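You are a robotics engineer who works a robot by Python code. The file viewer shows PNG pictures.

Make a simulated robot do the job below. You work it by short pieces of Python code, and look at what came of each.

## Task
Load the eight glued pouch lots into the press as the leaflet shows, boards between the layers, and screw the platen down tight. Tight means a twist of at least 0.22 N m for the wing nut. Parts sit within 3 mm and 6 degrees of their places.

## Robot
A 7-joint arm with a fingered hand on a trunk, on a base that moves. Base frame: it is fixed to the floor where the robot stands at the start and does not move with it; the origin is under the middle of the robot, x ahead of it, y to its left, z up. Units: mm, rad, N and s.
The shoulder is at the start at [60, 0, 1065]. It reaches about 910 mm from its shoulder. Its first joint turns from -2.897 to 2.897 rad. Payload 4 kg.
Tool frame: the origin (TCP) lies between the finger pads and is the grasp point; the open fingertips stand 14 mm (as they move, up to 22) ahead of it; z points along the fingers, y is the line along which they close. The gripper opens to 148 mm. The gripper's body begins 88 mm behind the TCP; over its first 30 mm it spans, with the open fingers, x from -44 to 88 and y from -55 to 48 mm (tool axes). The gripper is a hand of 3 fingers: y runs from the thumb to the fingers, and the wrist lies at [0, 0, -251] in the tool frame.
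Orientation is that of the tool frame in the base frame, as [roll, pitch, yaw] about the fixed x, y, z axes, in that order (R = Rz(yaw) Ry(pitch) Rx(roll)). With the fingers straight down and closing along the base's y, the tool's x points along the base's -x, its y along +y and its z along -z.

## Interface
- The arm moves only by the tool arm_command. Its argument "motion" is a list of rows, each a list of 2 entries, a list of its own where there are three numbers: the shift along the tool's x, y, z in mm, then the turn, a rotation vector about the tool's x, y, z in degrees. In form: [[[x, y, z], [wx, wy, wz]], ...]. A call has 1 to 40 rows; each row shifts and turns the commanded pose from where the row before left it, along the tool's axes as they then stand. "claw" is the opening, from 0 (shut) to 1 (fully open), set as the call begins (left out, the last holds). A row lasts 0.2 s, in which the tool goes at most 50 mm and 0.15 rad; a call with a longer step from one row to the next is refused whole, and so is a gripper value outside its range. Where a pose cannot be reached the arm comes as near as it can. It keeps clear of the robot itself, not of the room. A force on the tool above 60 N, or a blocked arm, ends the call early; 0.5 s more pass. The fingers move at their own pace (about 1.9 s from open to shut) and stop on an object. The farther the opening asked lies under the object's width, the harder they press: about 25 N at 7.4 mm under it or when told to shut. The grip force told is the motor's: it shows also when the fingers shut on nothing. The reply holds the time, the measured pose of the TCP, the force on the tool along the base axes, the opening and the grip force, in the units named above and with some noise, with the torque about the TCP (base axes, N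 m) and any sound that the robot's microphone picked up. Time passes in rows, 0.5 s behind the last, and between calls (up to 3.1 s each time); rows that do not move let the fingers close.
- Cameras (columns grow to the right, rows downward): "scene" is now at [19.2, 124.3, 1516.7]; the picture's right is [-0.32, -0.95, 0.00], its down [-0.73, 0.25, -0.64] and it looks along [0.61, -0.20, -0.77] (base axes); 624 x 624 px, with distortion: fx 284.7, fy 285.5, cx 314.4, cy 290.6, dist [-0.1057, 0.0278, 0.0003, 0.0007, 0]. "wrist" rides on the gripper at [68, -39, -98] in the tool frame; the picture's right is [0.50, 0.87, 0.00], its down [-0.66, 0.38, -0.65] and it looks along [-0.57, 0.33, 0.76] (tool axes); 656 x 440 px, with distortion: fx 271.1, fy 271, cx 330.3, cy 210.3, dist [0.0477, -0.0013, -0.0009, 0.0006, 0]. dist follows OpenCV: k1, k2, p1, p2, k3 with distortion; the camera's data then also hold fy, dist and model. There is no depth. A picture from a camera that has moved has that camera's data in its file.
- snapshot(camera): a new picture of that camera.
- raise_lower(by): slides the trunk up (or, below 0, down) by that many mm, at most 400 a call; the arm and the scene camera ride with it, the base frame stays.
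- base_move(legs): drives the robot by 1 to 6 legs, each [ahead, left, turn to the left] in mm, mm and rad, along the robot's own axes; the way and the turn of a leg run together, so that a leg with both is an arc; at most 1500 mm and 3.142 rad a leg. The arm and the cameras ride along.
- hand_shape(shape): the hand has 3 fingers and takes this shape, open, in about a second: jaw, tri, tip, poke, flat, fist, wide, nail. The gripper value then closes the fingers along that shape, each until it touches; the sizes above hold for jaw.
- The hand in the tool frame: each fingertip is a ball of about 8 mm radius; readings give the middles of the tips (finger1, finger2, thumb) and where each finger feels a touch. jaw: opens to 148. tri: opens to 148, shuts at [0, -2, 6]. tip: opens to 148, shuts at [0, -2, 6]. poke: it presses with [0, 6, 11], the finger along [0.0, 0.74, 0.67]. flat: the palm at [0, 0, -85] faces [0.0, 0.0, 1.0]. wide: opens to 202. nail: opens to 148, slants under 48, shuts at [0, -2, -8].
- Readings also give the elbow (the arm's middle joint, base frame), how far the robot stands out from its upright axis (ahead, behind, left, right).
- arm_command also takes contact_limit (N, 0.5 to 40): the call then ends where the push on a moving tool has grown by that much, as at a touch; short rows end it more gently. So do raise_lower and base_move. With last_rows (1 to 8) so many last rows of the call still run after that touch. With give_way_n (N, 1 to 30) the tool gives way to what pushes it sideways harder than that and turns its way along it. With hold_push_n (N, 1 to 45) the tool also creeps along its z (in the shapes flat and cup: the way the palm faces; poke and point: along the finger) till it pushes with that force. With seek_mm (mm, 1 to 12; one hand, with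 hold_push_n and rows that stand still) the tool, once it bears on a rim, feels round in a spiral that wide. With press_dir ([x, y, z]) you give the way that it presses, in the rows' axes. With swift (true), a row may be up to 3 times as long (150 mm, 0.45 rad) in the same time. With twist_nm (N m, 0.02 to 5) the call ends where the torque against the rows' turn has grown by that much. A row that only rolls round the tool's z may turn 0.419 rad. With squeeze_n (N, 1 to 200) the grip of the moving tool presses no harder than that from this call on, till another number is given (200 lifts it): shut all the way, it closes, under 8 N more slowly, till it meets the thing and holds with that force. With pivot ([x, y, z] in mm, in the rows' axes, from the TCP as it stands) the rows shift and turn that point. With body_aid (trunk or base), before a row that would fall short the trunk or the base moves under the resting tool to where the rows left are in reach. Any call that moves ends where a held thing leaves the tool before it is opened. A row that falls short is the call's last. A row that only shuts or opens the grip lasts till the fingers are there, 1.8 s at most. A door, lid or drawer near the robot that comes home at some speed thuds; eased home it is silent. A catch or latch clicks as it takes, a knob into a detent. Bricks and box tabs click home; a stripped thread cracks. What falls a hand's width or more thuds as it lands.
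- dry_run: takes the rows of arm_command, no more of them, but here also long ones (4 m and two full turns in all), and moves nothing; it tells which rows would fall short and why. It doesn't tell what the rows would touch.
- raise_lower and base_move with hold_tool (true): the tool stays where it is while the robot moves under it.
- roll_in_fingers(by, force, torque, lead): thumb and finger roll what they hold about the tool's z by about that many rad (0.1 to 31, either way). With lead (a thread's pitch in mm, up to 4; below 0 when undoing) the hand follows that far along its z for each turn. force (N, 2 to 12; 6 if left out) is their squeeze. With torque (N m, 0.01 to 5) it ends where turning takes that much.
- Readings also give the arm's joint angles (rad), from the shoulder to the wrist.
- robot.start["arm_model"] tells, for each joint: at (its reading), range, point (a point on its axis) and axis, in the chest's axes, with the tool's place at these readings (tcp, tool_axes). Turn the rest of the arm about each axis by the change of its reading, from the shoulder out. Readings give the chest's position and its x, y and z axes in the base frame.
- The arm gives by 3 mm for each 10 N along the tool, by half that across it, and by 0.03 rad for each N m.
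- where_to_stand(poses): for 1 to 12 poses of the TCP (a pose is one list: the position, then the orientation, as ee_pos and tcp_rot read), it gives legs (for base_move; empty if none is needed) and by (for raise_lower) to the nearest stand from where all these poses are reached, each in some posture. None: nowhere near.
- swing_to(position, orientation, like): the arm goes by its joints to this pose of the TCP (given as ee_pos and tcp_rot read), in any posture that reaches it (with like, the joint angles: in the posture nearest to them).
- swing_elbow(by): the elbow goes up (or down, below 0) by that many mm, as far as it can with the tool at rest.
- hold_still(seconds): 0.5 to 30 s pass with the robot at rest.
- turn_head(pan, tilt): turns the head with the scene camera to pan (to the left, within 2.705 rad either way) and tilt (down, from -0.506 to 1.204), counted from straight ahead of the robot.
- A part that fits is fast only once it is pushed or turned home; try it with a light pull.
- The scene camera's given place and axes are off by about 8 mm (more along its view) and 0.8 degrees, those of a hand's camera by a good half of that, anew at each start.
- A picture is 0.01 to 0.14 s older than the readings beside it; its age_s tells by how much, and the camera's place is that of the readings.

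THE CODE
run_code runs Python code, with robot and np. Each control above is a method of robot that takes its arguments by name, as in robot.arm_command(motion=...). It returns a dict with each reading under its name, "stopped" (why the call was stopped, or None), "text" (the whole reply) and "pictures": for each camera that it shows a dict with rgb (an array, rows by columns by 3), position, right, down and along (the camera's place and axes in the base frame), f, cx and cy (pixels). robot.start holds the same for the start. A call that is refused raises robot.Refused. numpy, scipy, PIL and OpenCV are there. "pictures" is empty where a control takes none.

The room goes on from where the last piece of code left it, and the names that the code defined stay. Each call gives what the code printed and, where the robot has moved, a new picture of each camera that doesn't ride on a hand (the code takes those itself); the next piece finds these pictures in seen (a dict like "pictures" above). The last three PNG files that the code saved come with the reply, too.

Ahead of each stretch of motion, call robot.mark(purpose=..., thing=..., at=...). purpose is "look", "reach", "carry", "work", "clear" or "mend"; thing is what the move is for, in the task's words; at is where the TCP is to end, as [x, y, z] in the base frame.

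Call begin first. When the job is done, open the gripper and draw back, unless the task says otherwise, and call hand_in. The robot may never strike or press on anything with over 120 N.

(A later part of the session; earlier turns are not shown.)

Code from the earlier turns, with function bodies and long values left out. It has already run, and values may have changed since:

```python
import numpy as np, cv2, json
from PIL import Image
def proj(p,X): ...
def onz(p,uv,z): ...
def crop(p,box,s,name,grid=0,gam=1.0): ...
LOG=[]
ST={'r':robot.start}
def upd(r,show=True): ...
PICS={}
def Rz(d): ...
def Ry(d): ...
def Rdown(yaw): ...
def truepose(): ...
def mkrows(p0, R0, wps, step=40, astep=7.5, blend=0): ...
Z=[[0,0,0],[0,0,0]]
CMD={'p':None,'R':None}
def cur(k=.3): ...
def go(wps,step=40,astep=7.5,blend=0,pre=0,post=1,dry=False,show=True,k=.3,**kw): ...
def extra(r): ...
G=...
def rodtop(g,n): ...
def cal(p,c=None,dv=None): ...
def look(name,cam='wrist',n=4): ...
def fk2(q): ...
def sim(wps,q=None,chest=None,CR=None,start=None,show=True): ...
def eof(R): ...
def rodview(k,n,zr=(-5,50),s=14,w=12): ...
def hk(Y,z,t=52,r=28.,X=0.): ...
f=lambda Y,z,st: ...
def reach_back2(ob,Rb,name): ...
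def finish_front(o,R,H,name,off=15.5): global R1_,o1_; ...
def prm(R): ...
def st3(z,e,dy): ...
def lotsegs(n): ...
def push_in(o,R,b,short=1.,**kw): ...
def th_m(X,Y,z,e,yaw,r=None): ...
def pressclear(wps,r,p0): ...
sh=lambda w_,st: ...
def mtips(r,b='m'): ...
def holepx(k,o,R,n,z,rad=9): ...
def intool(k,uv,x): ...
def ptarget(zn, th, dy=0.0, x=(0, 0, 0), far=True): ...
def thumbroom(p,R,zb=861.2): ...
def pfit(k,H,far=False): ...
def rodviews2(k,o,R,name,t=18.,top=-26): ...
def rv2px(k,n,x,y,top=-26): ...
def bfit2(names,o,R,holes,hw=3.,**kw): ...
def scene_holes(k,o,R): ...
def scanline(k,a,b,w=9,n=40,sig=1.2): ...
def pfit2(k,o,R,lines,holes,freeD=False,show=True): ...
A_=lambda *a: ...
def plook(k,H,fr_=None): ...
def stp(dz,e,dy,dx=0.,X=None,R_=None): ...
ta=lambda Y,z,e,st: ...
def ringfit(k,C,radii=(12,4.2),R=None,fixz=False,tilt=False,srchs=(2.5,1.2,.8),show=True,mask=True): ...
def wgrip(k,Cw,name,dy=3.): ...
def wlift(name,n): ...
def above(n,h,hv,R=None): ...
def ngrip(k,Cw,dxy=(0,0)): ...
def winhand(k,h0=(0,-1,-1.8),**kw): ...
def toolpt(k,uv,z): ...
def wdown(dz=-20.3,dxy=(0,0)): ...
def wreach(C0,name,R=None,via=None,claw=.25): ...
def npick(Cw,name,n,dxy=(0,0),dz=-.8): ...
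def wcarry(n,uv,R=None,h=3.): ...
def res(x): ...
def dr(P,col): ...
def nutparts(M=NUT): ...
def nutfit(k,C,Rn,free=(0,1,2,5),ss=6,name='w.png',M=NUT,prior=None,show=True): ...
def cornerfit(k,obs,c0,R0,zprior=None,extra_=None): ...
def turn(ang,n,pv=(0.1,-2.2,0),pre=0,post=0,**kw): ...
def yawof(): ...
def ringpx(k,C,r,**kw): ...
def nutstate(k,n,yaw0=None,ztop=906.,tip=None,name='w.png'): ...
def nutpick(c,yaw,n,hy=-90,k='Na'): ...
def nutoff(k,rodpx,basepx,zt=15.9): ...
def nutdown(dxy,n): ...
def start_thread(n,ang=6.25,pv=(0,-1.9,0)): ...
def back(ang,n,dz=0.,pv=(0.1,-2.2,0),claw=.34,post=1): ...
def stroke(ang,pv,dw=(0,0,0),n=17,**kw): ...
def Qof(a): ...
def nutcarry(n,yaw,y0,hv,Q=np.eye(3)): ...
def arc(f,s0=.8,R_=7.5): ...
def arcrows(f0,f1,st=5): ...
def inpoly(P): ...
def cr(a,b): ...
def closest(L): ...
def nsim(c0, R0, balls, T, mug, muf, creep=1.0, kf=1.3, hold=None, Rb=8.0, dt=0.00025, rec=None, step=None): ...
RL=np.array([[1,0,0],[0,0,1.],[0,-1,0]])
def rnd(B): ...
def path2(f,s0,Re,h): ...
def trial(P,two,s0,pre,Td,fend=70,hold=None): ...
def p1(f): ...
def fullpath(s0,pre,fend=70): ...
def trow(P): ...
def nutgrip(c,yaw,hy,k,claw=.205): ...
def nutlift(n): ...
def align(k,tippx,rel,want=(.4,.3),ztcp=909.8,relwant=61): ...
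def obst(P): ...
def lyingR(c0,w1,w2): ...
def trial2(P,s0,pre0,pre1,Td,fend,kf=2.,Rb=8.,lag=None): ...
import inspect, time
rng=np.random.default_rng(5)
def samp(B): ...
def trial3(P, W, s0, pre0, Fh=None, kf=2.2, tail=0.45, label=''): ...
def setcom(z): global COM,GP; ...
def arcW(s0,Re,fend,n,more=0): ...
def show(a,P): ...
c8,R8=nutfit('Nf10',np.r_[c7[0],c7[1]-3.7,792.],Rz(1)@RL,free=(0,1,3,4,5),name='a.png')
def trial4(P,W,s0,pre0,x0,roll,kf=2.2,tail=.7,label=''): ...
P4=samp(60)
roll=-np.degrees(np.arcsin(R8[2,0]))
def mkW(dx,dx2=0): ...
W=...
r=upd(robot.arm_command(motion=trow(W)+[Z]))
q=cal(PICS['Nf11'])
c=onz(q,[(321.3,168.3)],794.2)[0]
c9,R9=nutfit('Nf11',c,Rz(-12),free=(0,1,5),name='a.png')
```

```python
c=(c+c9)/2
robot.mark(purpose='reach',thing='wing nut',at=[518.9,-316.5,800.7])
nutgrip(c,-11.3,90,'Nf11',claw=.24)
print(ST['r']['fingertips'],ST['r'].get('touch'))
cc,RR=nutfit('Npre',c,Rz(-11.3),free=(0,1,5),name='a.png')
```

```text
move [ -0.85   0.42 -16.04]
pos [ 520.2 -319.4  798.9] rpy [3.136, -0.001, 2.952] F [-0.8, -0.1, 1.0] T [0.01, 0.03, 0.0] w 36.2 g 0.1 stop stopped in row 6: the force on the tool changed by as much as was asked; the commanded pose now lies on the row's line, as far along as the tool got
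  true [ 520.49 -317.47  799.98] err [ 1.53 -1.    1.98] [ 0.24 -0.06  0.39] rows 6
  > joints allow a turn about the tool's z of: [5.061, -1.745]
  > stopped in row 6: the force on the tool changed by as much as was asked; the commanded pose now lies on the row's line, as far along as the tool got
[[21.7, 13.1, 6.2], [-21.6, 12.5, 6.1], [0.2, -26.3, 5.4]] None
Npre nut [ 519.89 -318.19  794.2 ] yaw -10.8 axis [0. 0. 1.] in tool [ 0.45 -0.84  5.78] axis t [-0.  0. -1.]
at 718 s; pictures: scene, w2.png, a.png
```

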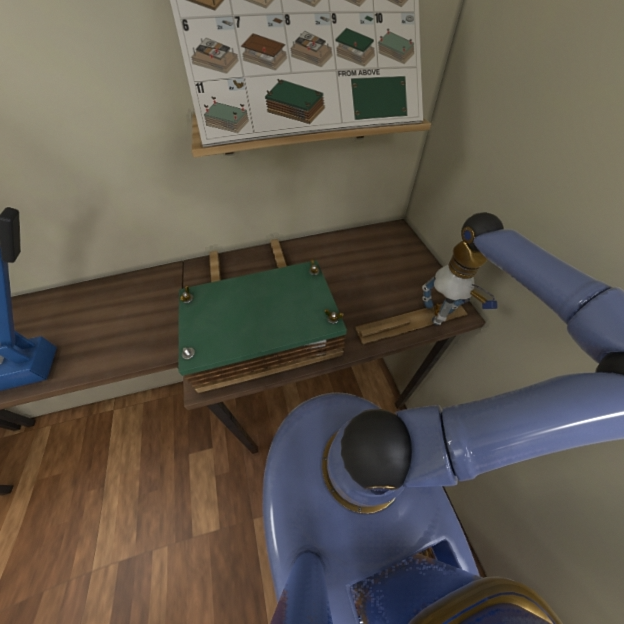

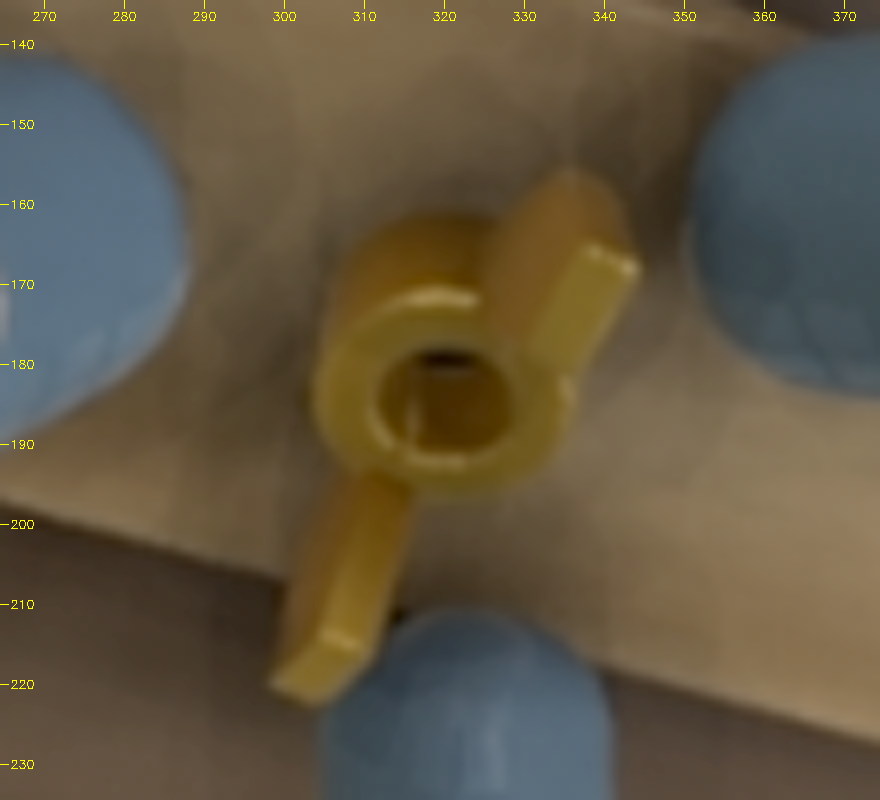

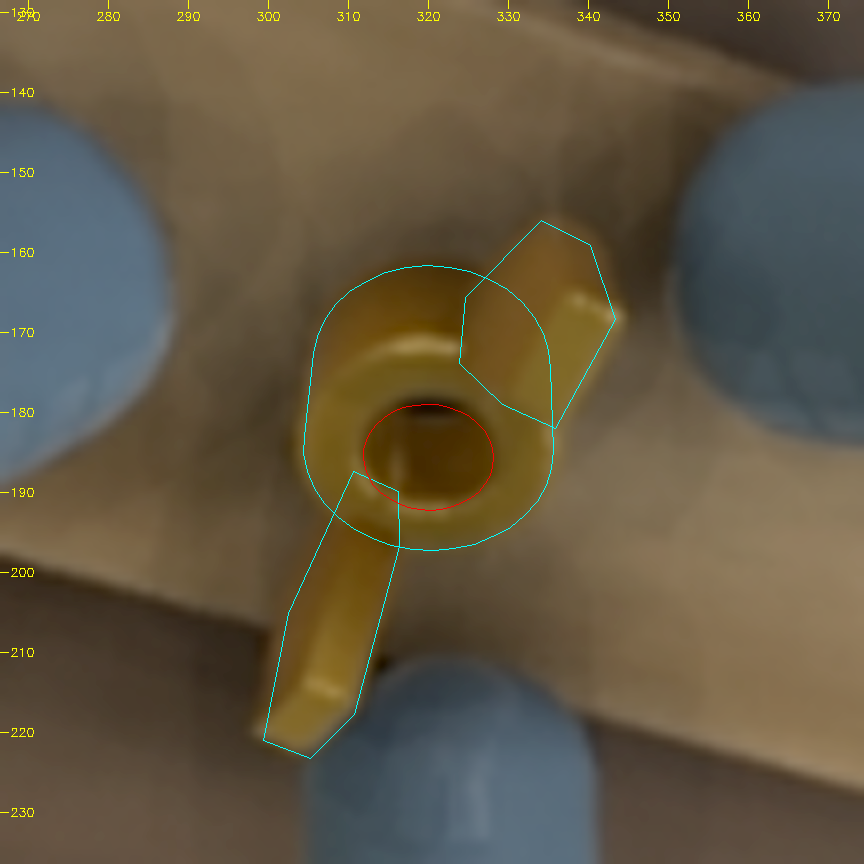

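```python
def carrywps(n,yaw,y0,hv,p):
    R1=Rdown(yaw);P=rodtop(G,n)+[0,0,4.5]-R1@hv
    a=p+[0,3,30];b=np.array([p[0]+4,p[1]+60,915.]);c=np.array([p[0]+(P[0]-p[0])*.3,-150,952.]);d=P[:2]-c[:2];d/=np.linalg.norm(d);e=P+[*(-d*22),17];m=(c+e)/2
    L=np.cumsum([np.linalg.norm(b-a),np.linalg.norm(c-b),np.linalg.norm(m-c),np.linalg.norm(e-m)]);Y=y0+(yaw-y0)*L/L[-1]
    return [(a,None,20),(b,Rdown(Y[0])),(c,Rdown(Y[1])),(m,Rdown(Y[2])),(e,R1),(P+[0,0,8],None,14),(P,None,5)]
p,R=cur(0);hv=np.array([-.3,-2,15.5])
wps=carrywps('FL',215,79,hv,p+[0,0,16]);q1=sim(wps)
P=wps[-1][0]-[0,0,20]
sim([(P,Rdown(215))]+[(P,Rdown(215-a)) for a in(90,180,270,360)],q=q1);
print([(j['range']) for j in robot.start['arm_model']['joints']] if 'joints' in robot.start['arm_model'] else robot.start['arm_model'])
print(robot.dry_run(motion=mkrows(p,R,wps,400,100))['text'])
```

```text
[ 520. -314.  846.] clear 70 rwall err 0.0 q [-1.19 -1.   -1.45  1.9  -0.99  1.49 -1.41] elbow [ 197. -273. 1103.]
[ 524. -257.  915.] clear 76 rwall err 0.2 q [-1.2  -0.96 -1.23  1.91 -0.88  1.64 -1.64] elbow [ 202. -261. 1121.]
[ 524. -150.  952.] clear 112 rwall err 0.3 q [-1.28 -0.93 -1.    2.02 -0.75  1.7  -1.77] elbow [ 224. -255. 1134.]
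[528.  47. 950.] clear 106 rods err 0.3 q [-1.76 -0.8  -0.92  2.12 -0.61  1.58 -1.95] elbow [ 340. -216. 1167.]
[532. 244. 948.] clear 105 rods err 0.3 q [-2.59 -0.64 -1.31  1.85 -0.62  1.5  -2.37] elbow [ 451.  -71. 1193.]
[532. 266. 939.] clear 95 rods err 0.2 q [-2.69 -0.63 -1.4   1.82 -0.63  1.47 -2.35] elbow [ 458.  -50. 1193.]
[532. 266. 931.] clear 87 rods err 0.1 q [-2.69 -0.64 -1.41  1.84 -0.63  1.45 -2.34] elbow [ 460.  -51. 1191.]
[532. 266. 911.] clear 67 rods err 0.2 q [-2.7  -0.65 -1.44  1.89 -0.66  1.4  -2.32] elbow [ 464.  -51. 1188.]
[532. 266. 911.] clear 67 rods err 0.1 q [-2.73 -0.27 -1.76  1.88 -0.28  1.22 -1.12] elbow [ 369.   -4. 1240.]
[532. 266. 911.] clear 67 rods err 0.0 q [-2.86 -0.17 -1.97  1.88 -0.17  1.2   0.34] elbow [ 345.   14. 1247.]
[532. 266. 911.] clear 67 rods err 0.0 q [-2.86 -0.17 -1.97  1.88 -0.17  1.2   1.91] elbow [ 345.   14. 1247.]
[532. 266. 911.] clear 67 rods err 46.3 q [-2.01  0.31 -1.44  1.88  0.33  1.23  3.  ] elbow [ 255.  114. 1237.]
{'at': [0.43092, 0.148, -0.00785, 1.8977, 0.00157, 1.09589, -2.01044], 'range': [[-2.86234, 2.86234], [-1.46608, 2.05949], [-2.56563, 2.56563], [0.03491, 2.56563], [-2.86234, 2.86234], [-2.00713, 2.00713], [-3.00197, 3.00197]], 'point': [[60.0, 0.0, -161.7], [60.0, 0.0, 0.2], [73.5, -6.3, 100.1], [137.7, -36.1, 327.7], [236.2, -82.3, 312.9], [413.2, -165.5, 212.3], [413.2, -165.5, 142.3]], 'axis': [[0.0, 0.0, -1.0], [0.4178, 0.9086, 0.0], [0.134, -0.0616, 0.9891], [0.4247, 0.9053, -0.0011], [0.8049, -0.3782, -0.4572], [0.4254, 0.905, 0.0002], [0.0002, 0.0002, -1.0]], 'slides': [False, False, False, False, False, False, False], 'tcp': [413.2, -165.5, -38.3], 'tool_axes': [[-1.0, -0.0003, -0.0002], [-0.0003, 1.0, 0.0002], [0.0002, 0.0002, -1.0]]}
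every row is in reach
fingertips at the last pose, as now bent (base frame): [[537.0, 241.0, 923.0], [512.0, 277.0, 923.0], [556.0, 281.0, 924.0]]
at 718 s; pictures: scene
```

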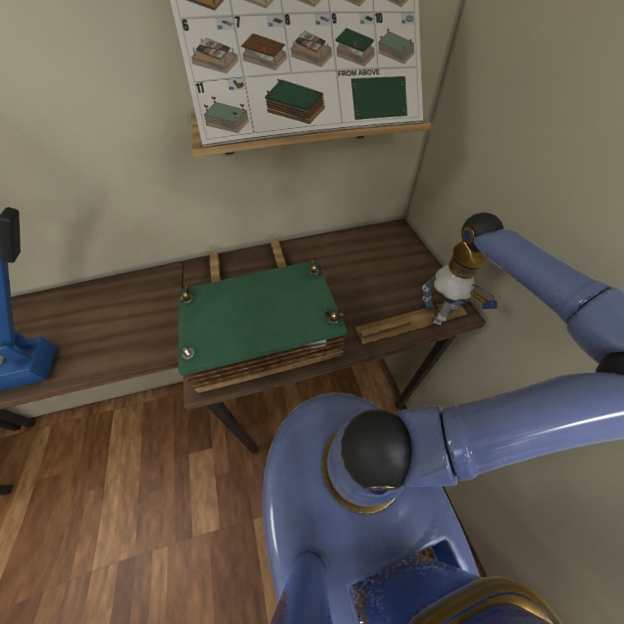

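```python
for yw in(200,220,235,250):
    wps=carrywps('FL',yw,79,hv,p+[0,0,16]);P=wps[-1][0]-[0,0,20]
    rows=mkrows(p,R,[(w[0],w[1]) for w in wps]+[(P,None)]+[(P,Rdown(yw-a)) for a in(90,180,270,300,330,360)],400,100)
    print(yw,len(rows),robot.dry_run(motion=rows)['text'][:420])
for i,l in list(enumerate(LOG)):
    if i>235 and i<290 and 'joint angles' in l: print(i,np.round(l['ee_pos']).tolist(),round(np.degrees(l['tcp_rot'][2])),l['joint angles'],np.round(l['elbow']).tolist()) if i%3==0 else None
```

```text
200 14 would fall short: row 14 (row 14: the arm would meet the robot's body; short by 0.0 mm and 0.157 rad; another posture of the arm reaches the last pose; with body_aid the robot looks for a place from which the rows are in reach)
fingertips at the last pose, as now bent (base frame): [[530.0, 241.0, 903.0], [515.0, 283.0, 903.0], [559.0, 275.0, 904.0]]
220 14 would fall short: row 14 (row 14: joint 1, 7 at its end (1 is at the shoulder); short by 1.0 mm and 0.384 rad; another posture of the arm reaches the last pose; with body_aid the robot looks for a place from which the rows are in reach)
fingertips at the last pose, as now bent (base frame): [[539.0, 241.0, 903.0], [511.0, 275.0, 903.0], [555.0, 283.0, 904.0]]
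235 14 would fall short: row 14 (row 14: joint 1, 7 at its end (1 is at the shoulder); short by 1.0 mm and 0.122 rad; another posture of the arm reaches the last pose; with body_aid the robot looks for a place from which the rows are in reach)
fingertips at the last pose, as now bent (base frame): [[546.0, 242.0, 903.0], [510.0, 268.0, 903.0], [551.0, 287.0, 904.0]]
250 14 every row is in reach
fingertips at the last pose, as now bent (base frame): [[552.0, 246.0, 903.0], [511.0, 261.0, 903.0], [545.0, 290.0, 904.0]]
237 [524.0, -23.0, 912.0] -158 [-1.707, 0.62, -2.227, 2.227, 0.492, 1.353, -2.693] [274.0, 182.0, 1200.0]
240 [521.0, -24.0, 912.0] -160 [-1.047, 1.311, -2.313, 2.232, 0.866, 1.934, 2.932] [450.0, 263.0, 1028.0]
243 [523.0, -22.0, 912.0] -153 [-1.112, 1.255, -2.285, 2.243, 0.855, 1.864, 2.871] [433.0, 271.0, 1046.0]
246 [522.0, -23.0, 911.0] -149 [-1.122, 1.239, -2.274, 2.241, 0.85, 1.848, 2.829] [427.0, 267.0, 1047.0]
249 [517.0, -309.0, 801.0] 5 [0.082, 0.431, -0.984, 1.99, 0.438, 0.955, 0.202] [424.0, -44.0, 1211.0]
252 [522.0, -260.0, 903.0] 34 [-0.154, 0.079, -1.0, 1.943, 0.07, 1.155, 0.103] [318.0, -23.0, 1248.0]
255 [672.0, 265.0, 910.0] -90 [-1.407, 0.977, -1.637, 1.464, 0.995, 1.682, 3.033] [352.0, 269.0, 1105.0]
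258 [672.0, 265.0, 912.0] -74 [-0.866, 0.405, -0.396, 1.461, 0.169, 1.306, -2.962] [387.0, 114.0, 1212.0]
261 [672.0, 265.0, 911.0] -87 [-1.396, 1.025, -1.679, 1.454, 1.04, 1.728, 2.967] [355.0, 277.0, 1094.0]
264 [517.0, -342.0, 825.0] 0 [-1.436, -0.459, -2.182, 1.861, -0.428, 1.045, 0.997] [275.0, -168.0, 1209.0]
267 [520.0, -340.0, 827.0] -1 [-1.433, -0.456, -2.173, 1.862, -0.428, 1.047, 1.021] [275.0, -168.0, 1208.0]
270 [512.0, -269.0, 814.0] -149 [-1.161, -1.047, -1.414, 2.098, -1.038, 1.433, -1.997] [186.0, -280.0, 1089.0]
273 [508.0, -270.0, 814.0] -149 [-1.148, -1.042, -1.41, 2.1, -1.033, 1.433, -2.007] [182.0, -277.0, 1092.0]
276 [527.0, -300.0, 801.0] -149 [-1.22, -1.066, -1.499, 2.0, -1.08, 1.424, -2.059] [203.0, -289.0, 1080.0]
279 [662.0, -32.0, 914.0] -70 [-1.986, -0.935, -1.321, 1.801, -0.894, 1.634, -2.74] [407.0, -229.0, 1123.0]
282 [663.0, -31.0, 912.0] -58 [-2.061, -1.133, -1.197, 1.803, -1.04, 1.803, -2.829] [439.0, -249.0, 1070.0]
285 [666.0, -28.0, 911.0] -121 [-2.018, -0.998, -1.293, 1.792, -0.942, 1.679, -1.815] [419.0, -234.0, 1104.0]
288 [657.0, -36.0, 943.0] -70 [-2.203, -0.159, -2.196, 1.751, -0.133, 1.304, 2.826] [338.0, -42.0, 1245.0]
at 718 s; pictures: scene
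```

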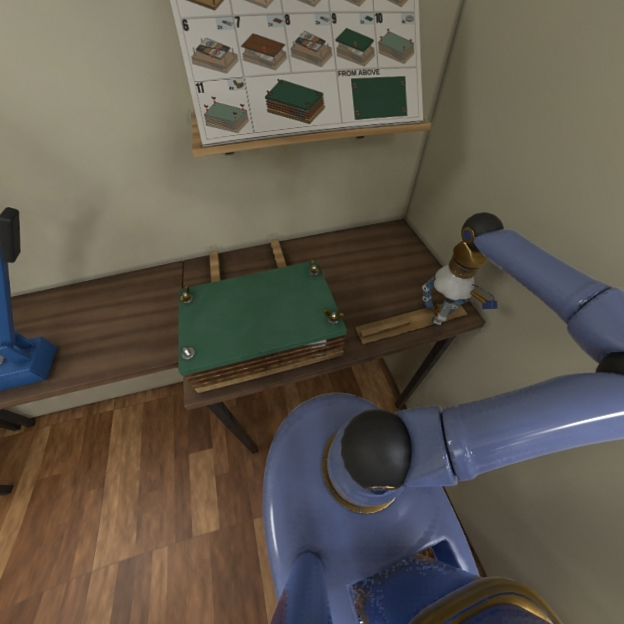

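```python
r=upd(robot.arm_command(motion=[[[0.2,-.6,.2],[0,0,0]],Z,Z,Z],claw=0,squeeze_n=8));print(r['fingertips'],r.get('touch'));CMD['p']=None
robot.mark(purpose='carry',thing='wing nut',at=(rodtop(G,'FL')+[0,0,2]).tolist())
p,R=cur(0);r=go([(p+[0,0,6],None,6),(p+[0,0,16],None,10)],k=0,pre=0,post=1);print(r['fingertips'],r.get('touch'))
Ngold=PICS['Ng']
look('Ng',n=10);a=crop(PICS['Ng'],(285,150,355,230),8,None,10,gam=.65);b=crop(Ngold,(285,150,355,230),8,None,10,gam=.65);Image.fromarray(np.hstack([a,b])).save('a.png')
```

```text
pos [ 519.9 -319.6  798.7] rpy [3.136, -0.001, 2.952] F [-0.2, -0.8, -0.6] T [-0.04, -0.02, 0.04] w 12.3 g 8.1 stop None
[[11.0, 7.7, 5.2], [-10.5, 6.1, 5.5], [-0.6, -15.8, 6.7]] [[8.5, 4.2, 5.9], [-4.4, 2.9, 5.7], [0.6, -9.7, 6.6]]
pos [ 518.8 -318.5  816.5] rpy [3.137, -0.001, 2.95] F [0.0, 0.0, 0.1] T [0.01, 0.0, -0.03] w 12.4 g 5.7 stop None
  true [ 518.07 -318.23  817.38] err [-2.2  -0.57  1.6 ] [-0.05 -0.02 -0.15] rows 3
  > touch: [[8.2, 3.9, 6.3], [-6.3, 2.4, 4.6], [2.3, -8.7, 6.5]]
  > joints allow a turn about the tool's z of: [5.061, -1.745]
[[11.3, 6.6, 6.5], [-10.5, 6.1, 5.5], [-0.6, -15.8, 6.7]] [[8.2, 3.9, 6.3], [-6.3, 2.4, 4.6], [2.3, -8.7, 6.5]]
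at 720 s; pictures: scene, a.png
```

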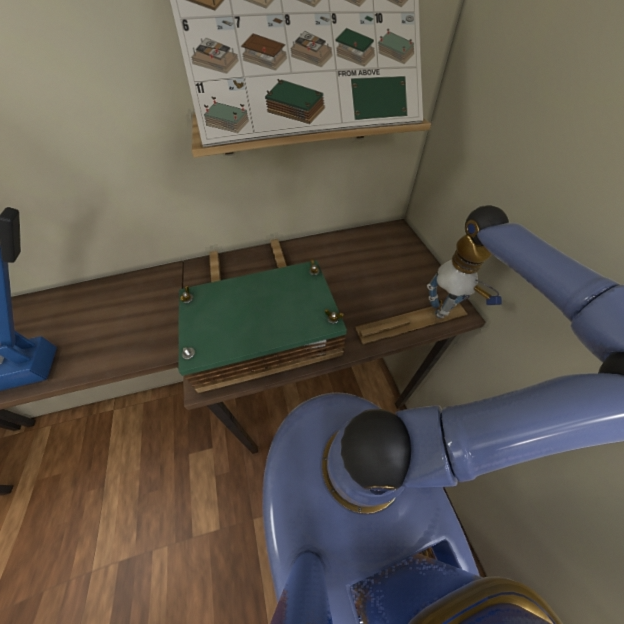

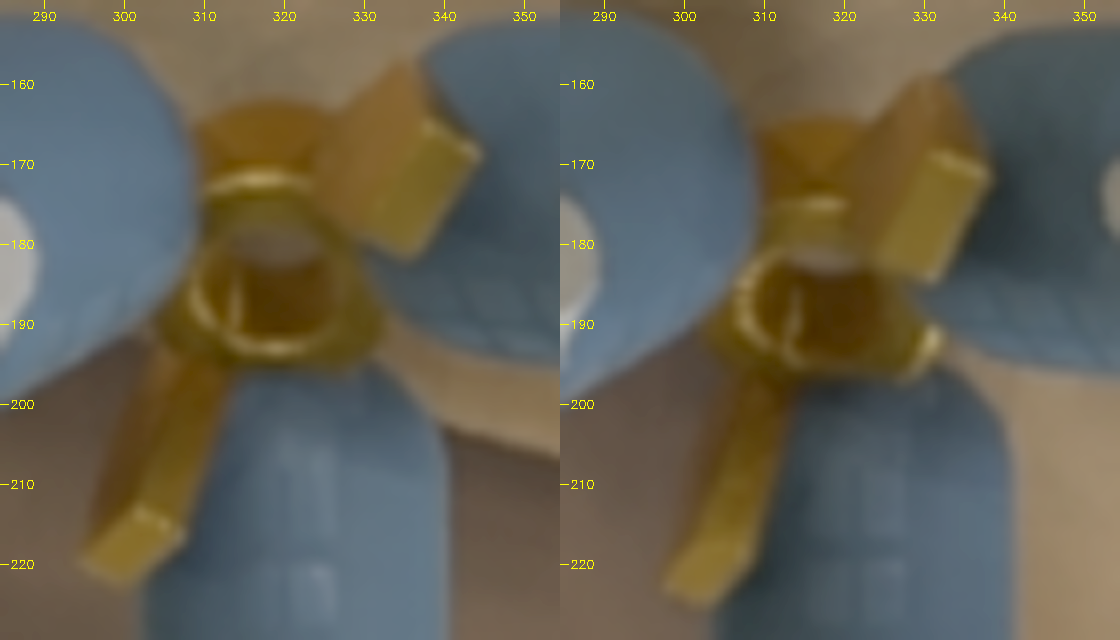

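```python
ims=[crop(PICS[k],(288,150,352,230),6,None,10,gam=.65) for k in('Npre','Ng','Nb','Nc')]+[crop(Ngold,(288,150,352,230),6,None,10,gam=.65)]+[crop(PICS['Nd'],(288,150,352,230),6,None,10,gam=.65)]
Image.fromarray(np.vstack([np.hstack(ims[:3]),np.hstack(ims[3:])])).save('a.png')
for k in('Npre','Ng','Nb','Nc','Nd'): print(k,PICS[k]['tcp'].round(1),PICS[k]['tips'])
print(Ngold['tips'])
```

```text
Npre [ 520.5 -317.5  800. ] [[21.7, 13.1, 6.2], [-21.6, 12.5, 6.1], [0.2, -26.3, 5.4]]
Ng [ 518.1 -318.2  817.4] [[11.3, 6.6, 6.5], [-10.5, 6.1, 5.5], [-0.6, -15.8, 6.7]]
Nb [662.4 -30.  927.8] [[11.3, 5.6, 6.5], [-11.3, 6.4, 6.3], [0.0, -15.1, 7.8]]
Nc [524.  -22.9 916.4] [[12.2, 6.2, 5.7], [-10.0, 5.7, 4.7], [0.2, -14.7, 5.9]]
Nd [525.  -23.4 912.9] [[10.6, 5.9, 3.9], [-10.0, 5.7, 4.7], [0.7, -15.0, 4.6]]
[[11.3, 5.6, 6.5], [-10.6, 6.8, 5.6], [0.1, -14.7, 5.8]]
at 720 s; pictures: a.png
```

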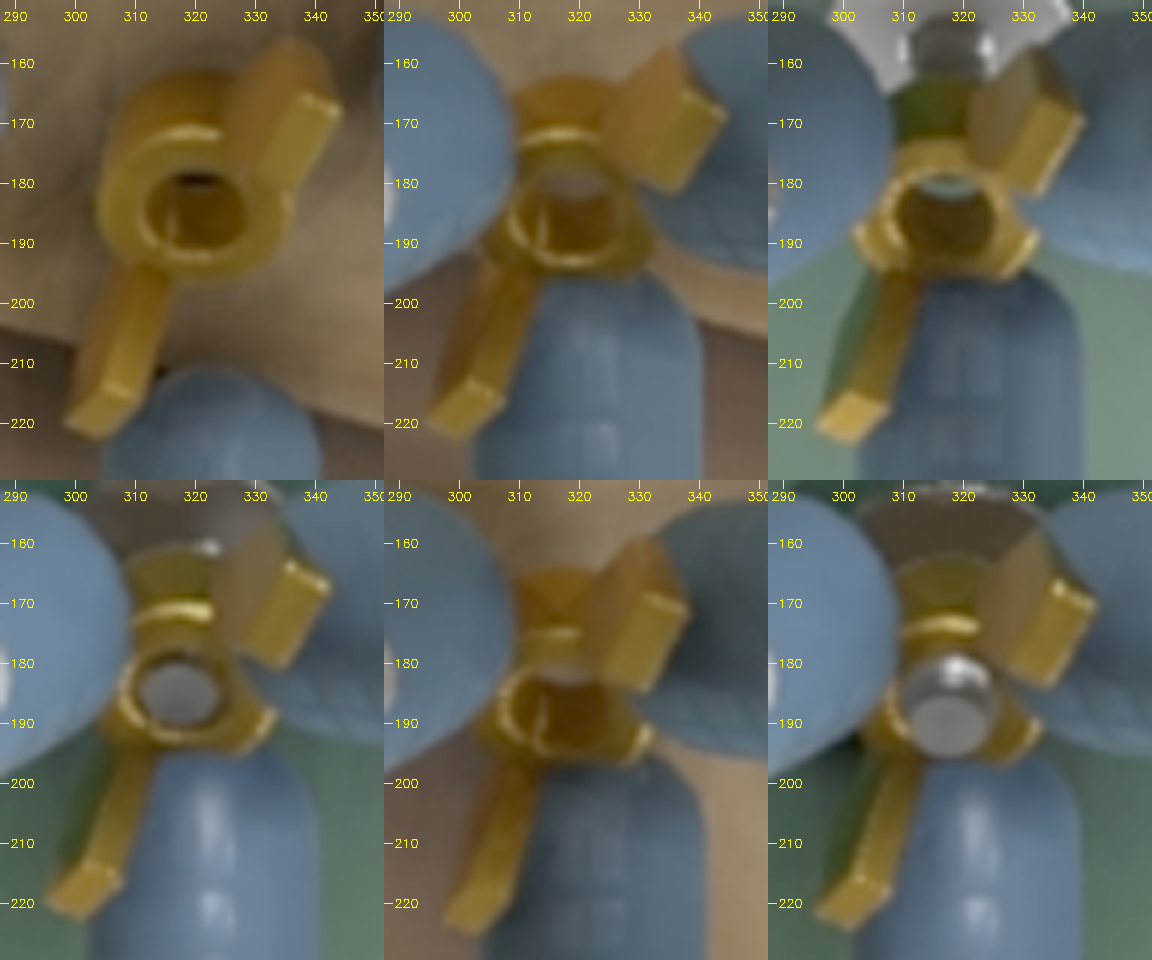

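```python
robot.mark(purpose='mend',thing='wing nut',at=[519,-318.5,798])
p,R=cur(0);r=go([(p+[0,0,-11],None,11),(p+[0,0,-16.5],None,6)],k=0,post=0)
r=upd(robot.arm_command(motion=[Z]*7,hold_push_n=4.5));CMD['p']=None;extra(r);print(r['fingertips'])
look('Ng3',n=10);a=crop(PICS['Ng3'],(285,150,355,230),8,None,10,gam=.65);b=crop(Ngold,(285,150,355,230),8,None,10,gam=.65);Image.fromarray(np.hstack([a,b])).save('a.png');print(PICS['Ng3']['tcp'])
```

```text
pos [ 518.9 -317.9  799.4] rpy [3.136, -0.001, 2.952] F [-0.3, 0.2, 1.5] T [0.02, 0.02, 0.03] w 11.8 g 6.6 stop None
  true [ 518.81 -317.23  801.11] err [-1.46  0.44  1.84] [0.05 0.15 0.04] rows 2
  > touch: [[8.7, 2.9, 8.0], [-5.8, 2.5, 5.6], [1.6, -9.0, 6.3]]
  > joints allow a turn about the tool's z of: [5.061, -1.745]
pos [ 518.9 -318.3  799. ] rpy [-3.141, 0.002, 2.944] F [-0.2, -0.2, 6.7] T [-0.13, 0.02, 0.01] w 12.1 g 8.1 stop None
  > mean force: [-0.41, 0.0, 3.47]
  > touch: [[8.8, 2.6, 5.9], [-5.8, 3.1, 5.8], [1.1, -11.8, 9.2]]
  > joints allow a turn about the tool's z of: [5.061, -1.745]
[[11.3, 6.6, 6.5], [-10.5, 6.1, 5.5], [-0.6, -15.8, 6.7]]
[ 518.96 -318.4   799.75]
at 723 s; pictures: scene, a.png
```

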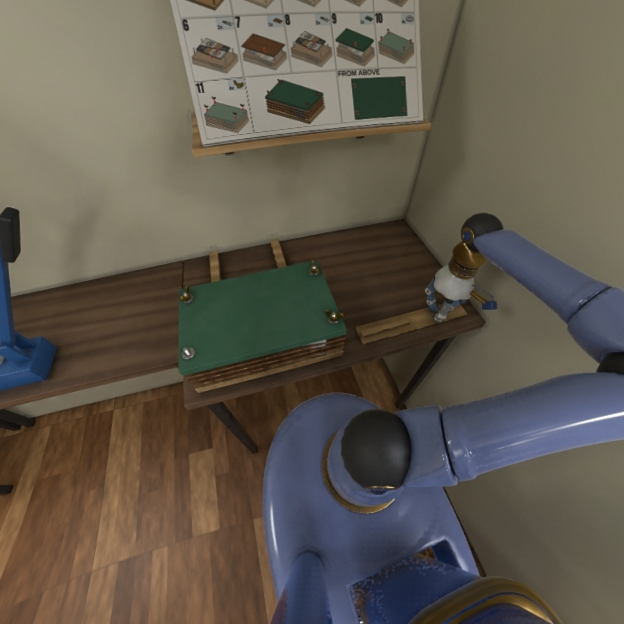

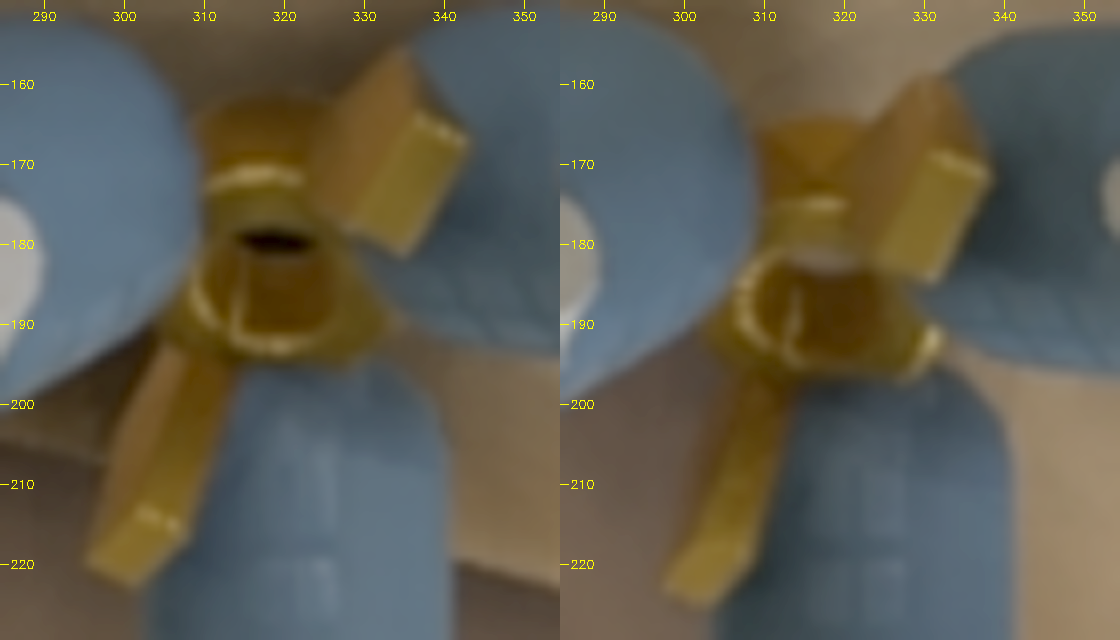

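```python
robot.mark(purpose='carry',thing='wing nut',at=(rodtop(G,'FL')+[0,0,2]).tolist())
yw=248;R1=Rdown(yw);hv=np.array([-.1,-1.6,15.5]);P=rodtop(G,'FL')+[0,0,4.5]-R1@hv;p,R=cur(0)
a=p+[1,1,32];b=np.array([540,-255,900.]);c=np.array([552,-150,950.]);d=P[:2]-c[:2];d/=np.linalg.norm(d);e=P+[*(-d*22),17];m=(c+e)/2
L=np.cumsum([np.linalg.norm(b-a),np.linalg.norm(c-b),np.linalg.norm(m-c),np.linalg.norm(e-m)]);Y=79+(yw-79)*L/L[-1]
wps=[(p+[0,0,10],None,10),(a,None,22),(b,Rdown(Y[0])),(c,Rdown(Y[1])),(m,Rdown(Y[2])),(e,R1),(P+[0,0,8],None,14),(P,None,5)]
sim(wps);rows=mkrows(p,R,wps,34,8.5,1);print(len(rows));t=robot.dry_run(motion=rows)['text'];print(t)
if t.startswith('every row'):
    r=upd(robot.arm_command(motion=rows+[Z]*1));extra(r);CMD['p'],CMD['R']=P,R1;print(r['fingertips'],truepose()[0]-P,r['joint angles'],r['elbow'])
    look('Nb',n=10);crop(PICS['Nb'],(290,135,350,228),11,'w.png',5,gam=.6)
```

```text
[ 519. -318.  810.] clear 69 rwall err 0.1 q [-1.2  -1.04 -1.52  1.95 -1.05  1.42 -1.39] elbow [ 196. -281. 1090.]
[ 520. -317.  832.] clear 69 rwall err 0.2 q [-1.19 -1.01 -1.48  1.92 -1.02  1.46 -1.41] elbow [ 197. -276. 1099.]
[ 540. -255.  900.] clear 73 rwall err 0.1 q [-1.26 -0.98 -1.27  1.91 -0.92  1.61 -1.7 ] elbow [ 217. -269. 1114.]
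[ 552. -150.  950.] clear 107 rwall err 0.2 q [-1.41 -0.96 -1.06  1.96 -0.8   1.72 -1.95] elbow [ 256. -265. 1127.]
[543.  47. 949.] clear 106 rods err 0.2 q [-1.9  -0.91 -0.96  2.08 -0.7   1.66 -2.27] elbow [ 377. -227. 1142.]
[534. 244. 948.] clear 105 rods err 0.2 q [-2.68 -0.84 -1.22  1.84 -0.78  1.64 -2.78] elbow [ 500.  -76. 1151.]
[533. 266. 939.] clear 95 rods err 0.2 q [-2.76 -0.83 -1.28  1.82 -0.79  1.61 -2.76] elbow [ 506.  -56. 1151.]
[533. 266. 931.] clear 87 rods err 0.1 q [-2.76 -0.84 -1.29  1.84 -0.8   1.59 -2.76] elbow [ 507.  -57. 1149.]
29
every row is in reach
fingertips at the last pose, as now bent (base frame): [[541.0, 256.0, 924.0], [521.0, 265.0, 925.0], [539.0, 281.0, 924.0]]
pos [531.7 268.4 930.4] rpy [3.137, 0.005, -0.383] F [-0.8, 0.5, -0.1] T [0.01, -0.01, 0.04] w 12.5 g 8.7 stop None
  > touch: [[9.0, 2.9, 6.4], [-5.9, 2.1, 6.0], [1.8, -10.2, 5.2]]
  > joints allow a turn about the tool's z of: [6.283, -0.349]
[[11.7, 6.6, 6.6], [-10.7, 6.2, 5.5], [-0.6, -15.8, 6.7]] [-0.78  0.79 -1.99] [-2.766, -0.829, -1.304, 1.834, -0.787, 1.585, -2.759] [509.3, -54.4, 1150.9]
at 729 s; pictures: scene, w.png
```

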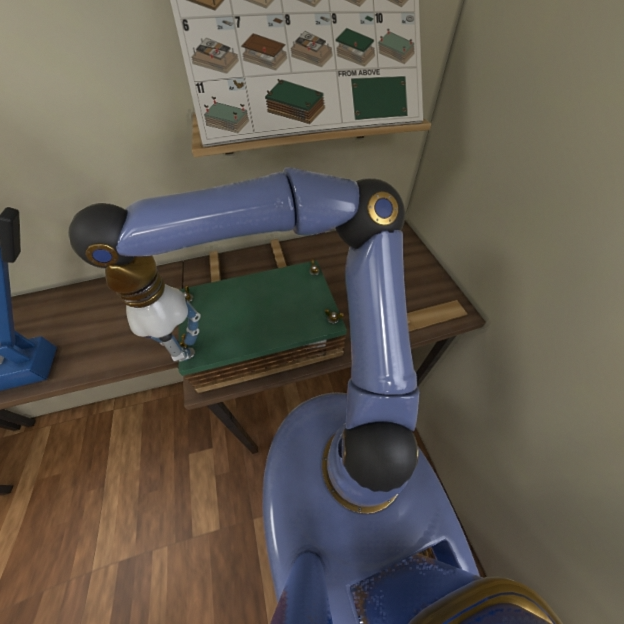

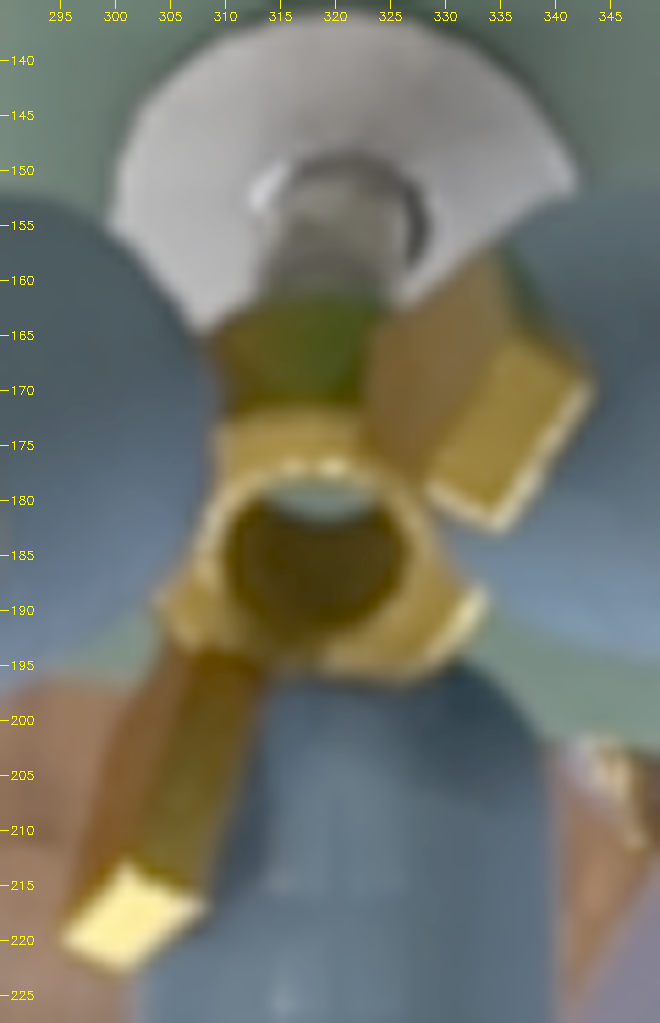

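```python
d,b=nutoff('Nb',(320,156.1),(318.5,174.4),zt=15.8)
print(toolpt('Nb',(318.1,185.1),6.0))
q=cal(PICS['Nb']);p,R=PICS['Nb']['tcp'],PICS['Nb']['R'];dz=(p[2]-ST['r']['ee_pos'][2])/2
rod=onz(q,[(320,156.1)],893.8+dz)[0];th=np.linspace(0,2*np.pi,60);C=np.c_[np.cos(th),np.sin(th),0*th]
im=crop(PICS['Nb'],(292,130,348,200),14,None,5,gam=.6)
def pl(X,col): cv2.polylines(im,[((proj(q,X)-[292,130]+.5)*14).astype(np.int32)],True,col,1)
pl(rod+4*C,(255,0,0));pl(rod+12*C,(255,0,0));pl(rod+[0,0,17.4]+4*C,(255,0,255));pl(p+(b+7.7*C)@R.T,(0,255,255));pl(p+(b+4.1*C)@R.T,(0,255,255));Image.fromarray(im).save('a.png')
```

```text
rod [532.03 268.34 893.19] base in tool [-0.08 -1.77 15.8 ] offset [-0.94 -0.38] gap 2.786879357195403 tip px [[319.19 172.99]]
[ 0.19 -1.8   6.  ]
at 729 s; pictures: a.png
```

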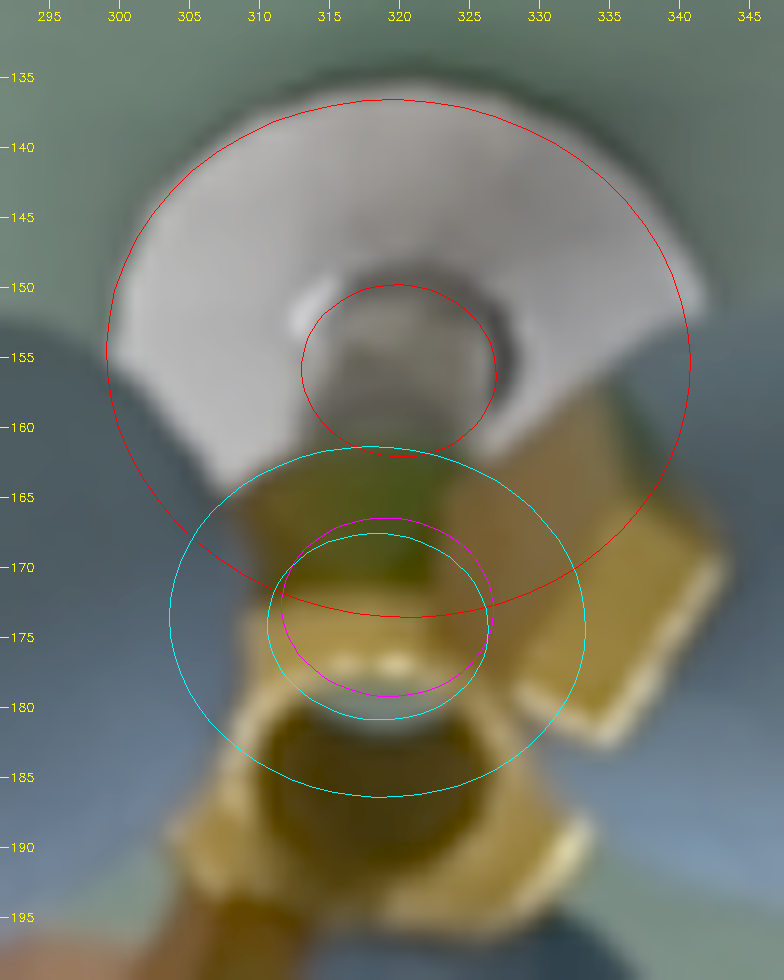

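```python
nutdown(d,'FL');print(PICS['Nd2']['tcp'],ST['r'].get('touch'))
```

```text
pos [531.9 267.4 913.9] rpy [3.139, 0.005, -0.383] F [0.4, 0.0, 1.1] T [0.0, -0.01, 0.0] w 12.3 g 7.5 stop stopped in row 9: the force on the tool changed by as much as was asked; the commanded pose now lies on the row's line, as far along as the tool got
  true [532.06 266.54 912.61] err [-0.26  0.62 -1.27] [-0.01  0.3  -0.02] rows 9
  > touch: [[8.9, 2.4, 6.0], [-6.8, 1.3, 5.3], [1.1, -9.5, 5.8]]
  > joints allow a turn about the tool's z of: [6.283, -0.349]
  > stopped in row 9: the force on the tool changed by as much as was asked; the commanded pose now lies on the row's line, as far along as the tool got
[[11.7, 6.6, 6.6], [-11.0, 5.1, 5.7], [-0.6, -15.8, 6.7]]
[532.06 266.54 912.61] [[8.9, 2.4, 6.0], [-6.8, 1.3, 5.3], [1.1, -9.5, 5.8]]
at 731 s; pictures: scene, w.png
```

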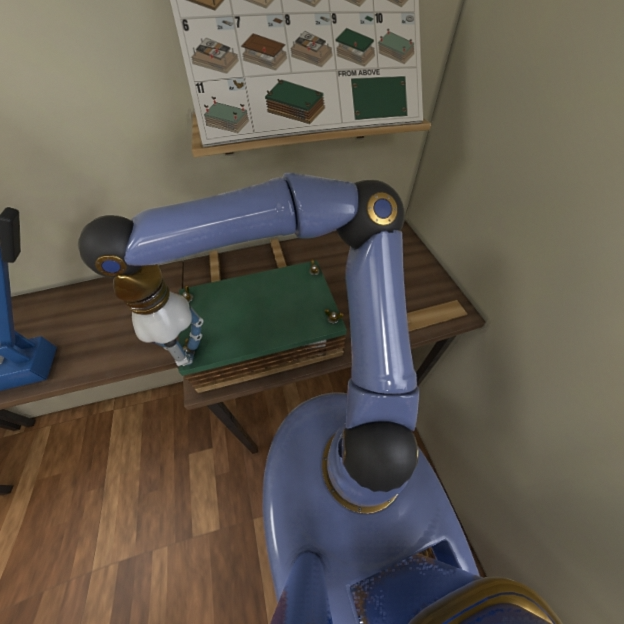

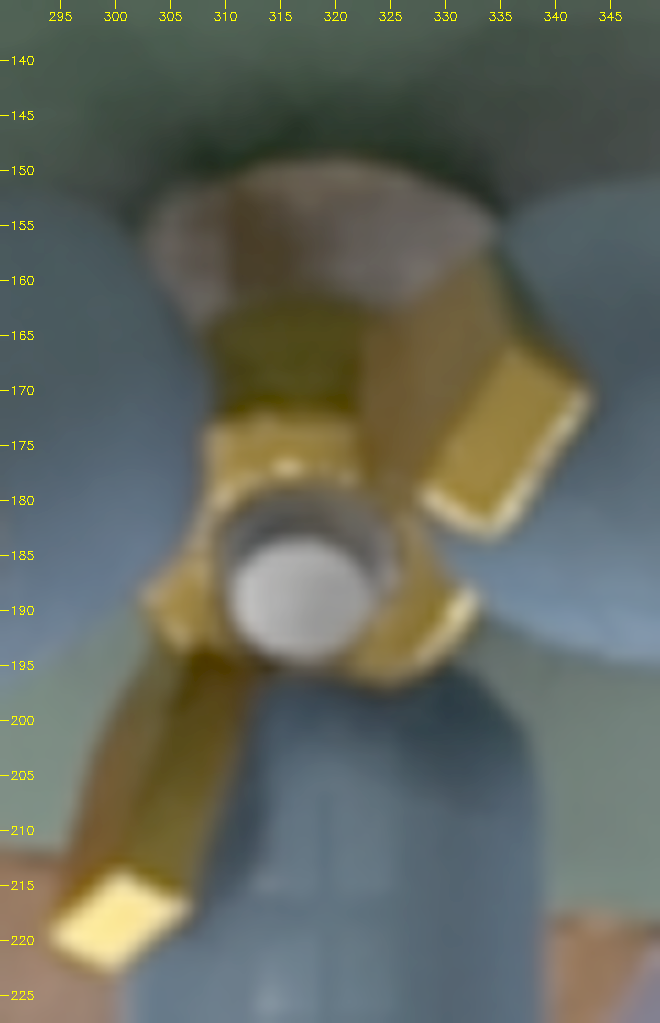

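```python
t=robot.dry_run(motion=[[[0,0,0],[0,0,float(np.degrees(6.2)/16)]]]*16)['text'];print(t)
if t.startswith('every row'): r=start_thread('FL',ang=6.2,pv=(0,-1.9,0))
```

```text
every row is in reach
fingertips at the last pose, as now bent (base frame): [[542.0, 258.0, 907.0], [520.0, 265.0, 908.0], [536.0, 281.0, 908.0]]
pos [534.2 266.5 912. ] rpy [-3.14, 0.001, -0.306] F [4.3, 0.8, 1.1] T [0.01, -0.03, 0.06] w 12.8 g 7.7 stop None
  > touch: [[5.6, 1.9, 4.9], [-9.5, 2.5, 4.8], [-0.7, -10.0, 6.8]]
  > joints allow a turn about the tool's z of: [0.175, -6.283]
  tips [[11.2, 5.2, 4.3], [-10.7, 6.8, 5.0], [-0.6, -15.8, 6.7]] q [-2.882, -0.162, -1.993, 1.88, -0.157, 1.197, 2.815] yaw -111.9 -> -107.5
pos [533.6 266.4 911.5] rpy [-3.14, -0.001, -0.312] F [5.9, -1.2, -3.0] T [0.02, -0.04, 0.04] w 12.1 g 7.9 stop None
  > mean force: [4.78, -0.44, -2.92]
  > touch: [[6.1, 2.6, 6.4], [-9.6, 1.8, 6.1], [-0.3, -9.7, 5.2]]
  > joints allow a turn about the tool's z of: [0.175, -6.283]
[[11.3, 5.1, 6.2], [-10.5, 6.9, 6.7], [-0.6, -15.8, 6.7]]
at 736 s; pictures: scene, w.png
```

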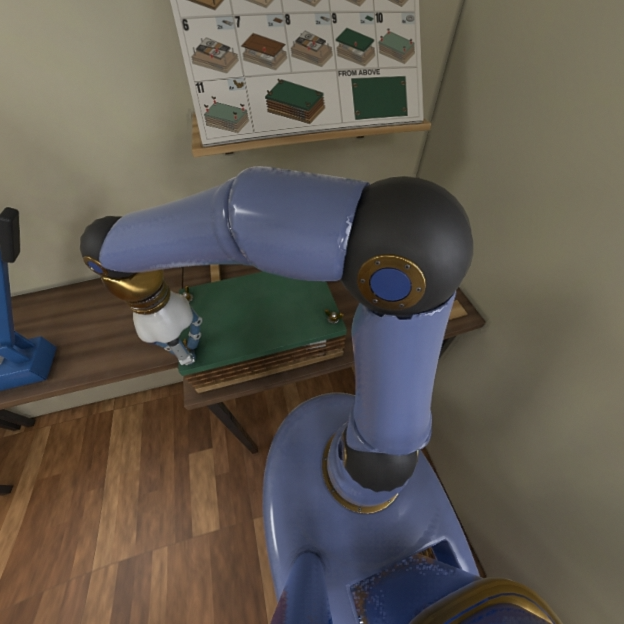

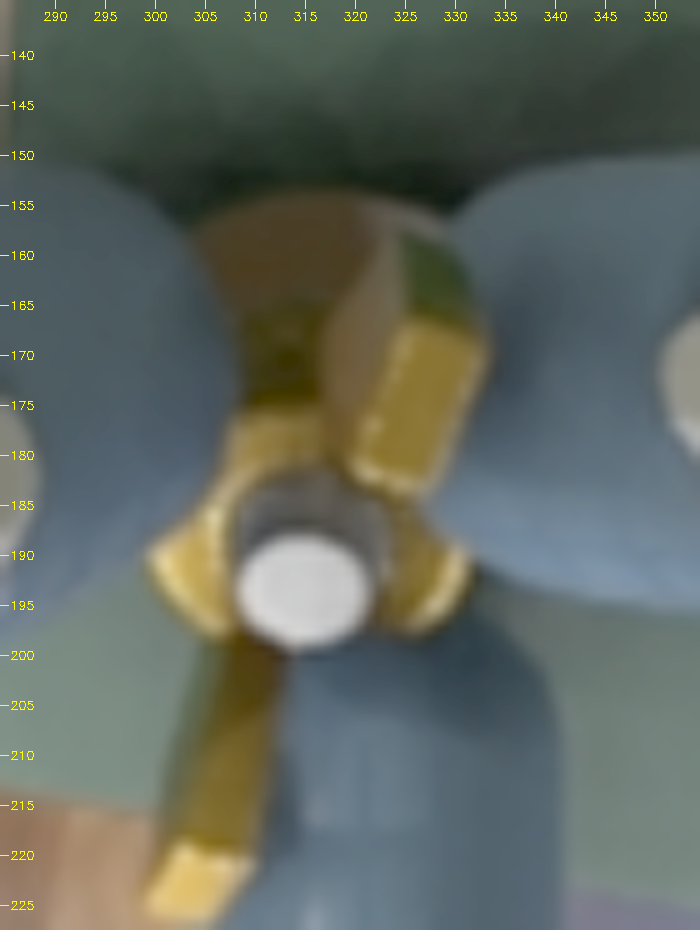

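```python
c_,y_=nutstate('Ng2','FL',ztop=906.5,tip=(314.7,193.5),name='a.png')
R=PICS['Ng2']['R'];xt=np.degrees(np.arctan2(R[1,0],R[0,0]));rel=(y_-xt+90)%180-90;beta=(rel-60)%180+180;print(rel,beta)
```

```text
Ng2 nut at [532.1  264.16 906.5 ] yaw 155.8 rel to tool x -6.3 in tool [-0.05  2.88  5.58]
-6.257081092657927 293.7429189073421
at 736 s; pictures: a.png
```

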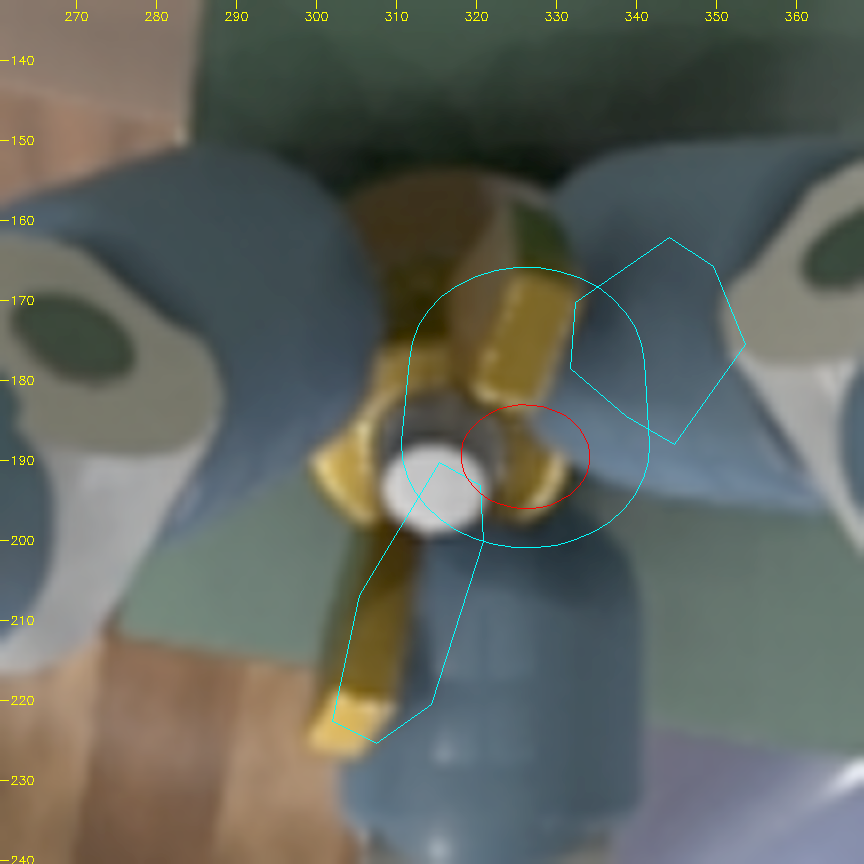

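```python
def wingrel(k,a,b,z=914.):
    q=cal(PICS[k]);p,R=PICS[k]['tcp'],PICS[k]['R'];A,B=onz(q,[a,b],z);y=np.degrees(np.arctan2(*(A-B)[1::-1]));xt=np.degrees(np.arctan2(R[1,0],R[0,0]));rel=(y-xt+90)%180-90
    print('wing yaw %.1f rel %.1f span %.1f'%(y%180,rel,np.linalg.norm(A-B)),'mid in tool',(R.T@((A+B)/2-p)).round(2));return rel
rel=wingrel('Ng2',(325.7,175),(304.5,223.3),916.3);beta=(rel-60)%180+180;print(beta)
print(toolpt('Ng2',(314.7,193.5),.5))
robot.mark(purpose='work',thing='wing nut',at=(rodtop(G,'FL')+[0,0,-1]).tolist())
# open, shift so that the rod lies on the hand's axis, turn back
rows=[[[0,0,0.8],[0,0,0]],[[0.2,-2.2,0],[0,0,0]],Z]+[[[0,0,0],[0,0,-float(beta/13)]]]*13+[Z]
r=upd(robot.arm_command(motion=rows,claw=.34));CMD['p']=None;extra(r);print(r['joint angles'],yawof())
look('Nh',n=10);crop(PICS['Nh'],(275,135,365,235),9,'w.png',5,gam=.6);print(PICS['Nh']['tcp'])
```

```text
wing yaw 170.7 rel 8.7 span 30.9 mid in tool [-2.07 -2.25 -4.21]
308.6928741635439
[-1.38 -2.62  0.5 ]
pos [532.9 269.4 912.7] rpy [3.137, 0.003, -1.19] F [-0.1, -0.3, -0.8] T [-0.02, -0.04, 0.0] w 50.0 g 0.0 stop None
  > joints allow a turn about the tool's z of: [5.411, -1.222]
[-2.805, -0.935, -1.279, 1.866, -0.876, 1.62, -1.878] -158.2
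[534.12 270.04 912.93]
at 742 s; pictures: scene, w.png
```

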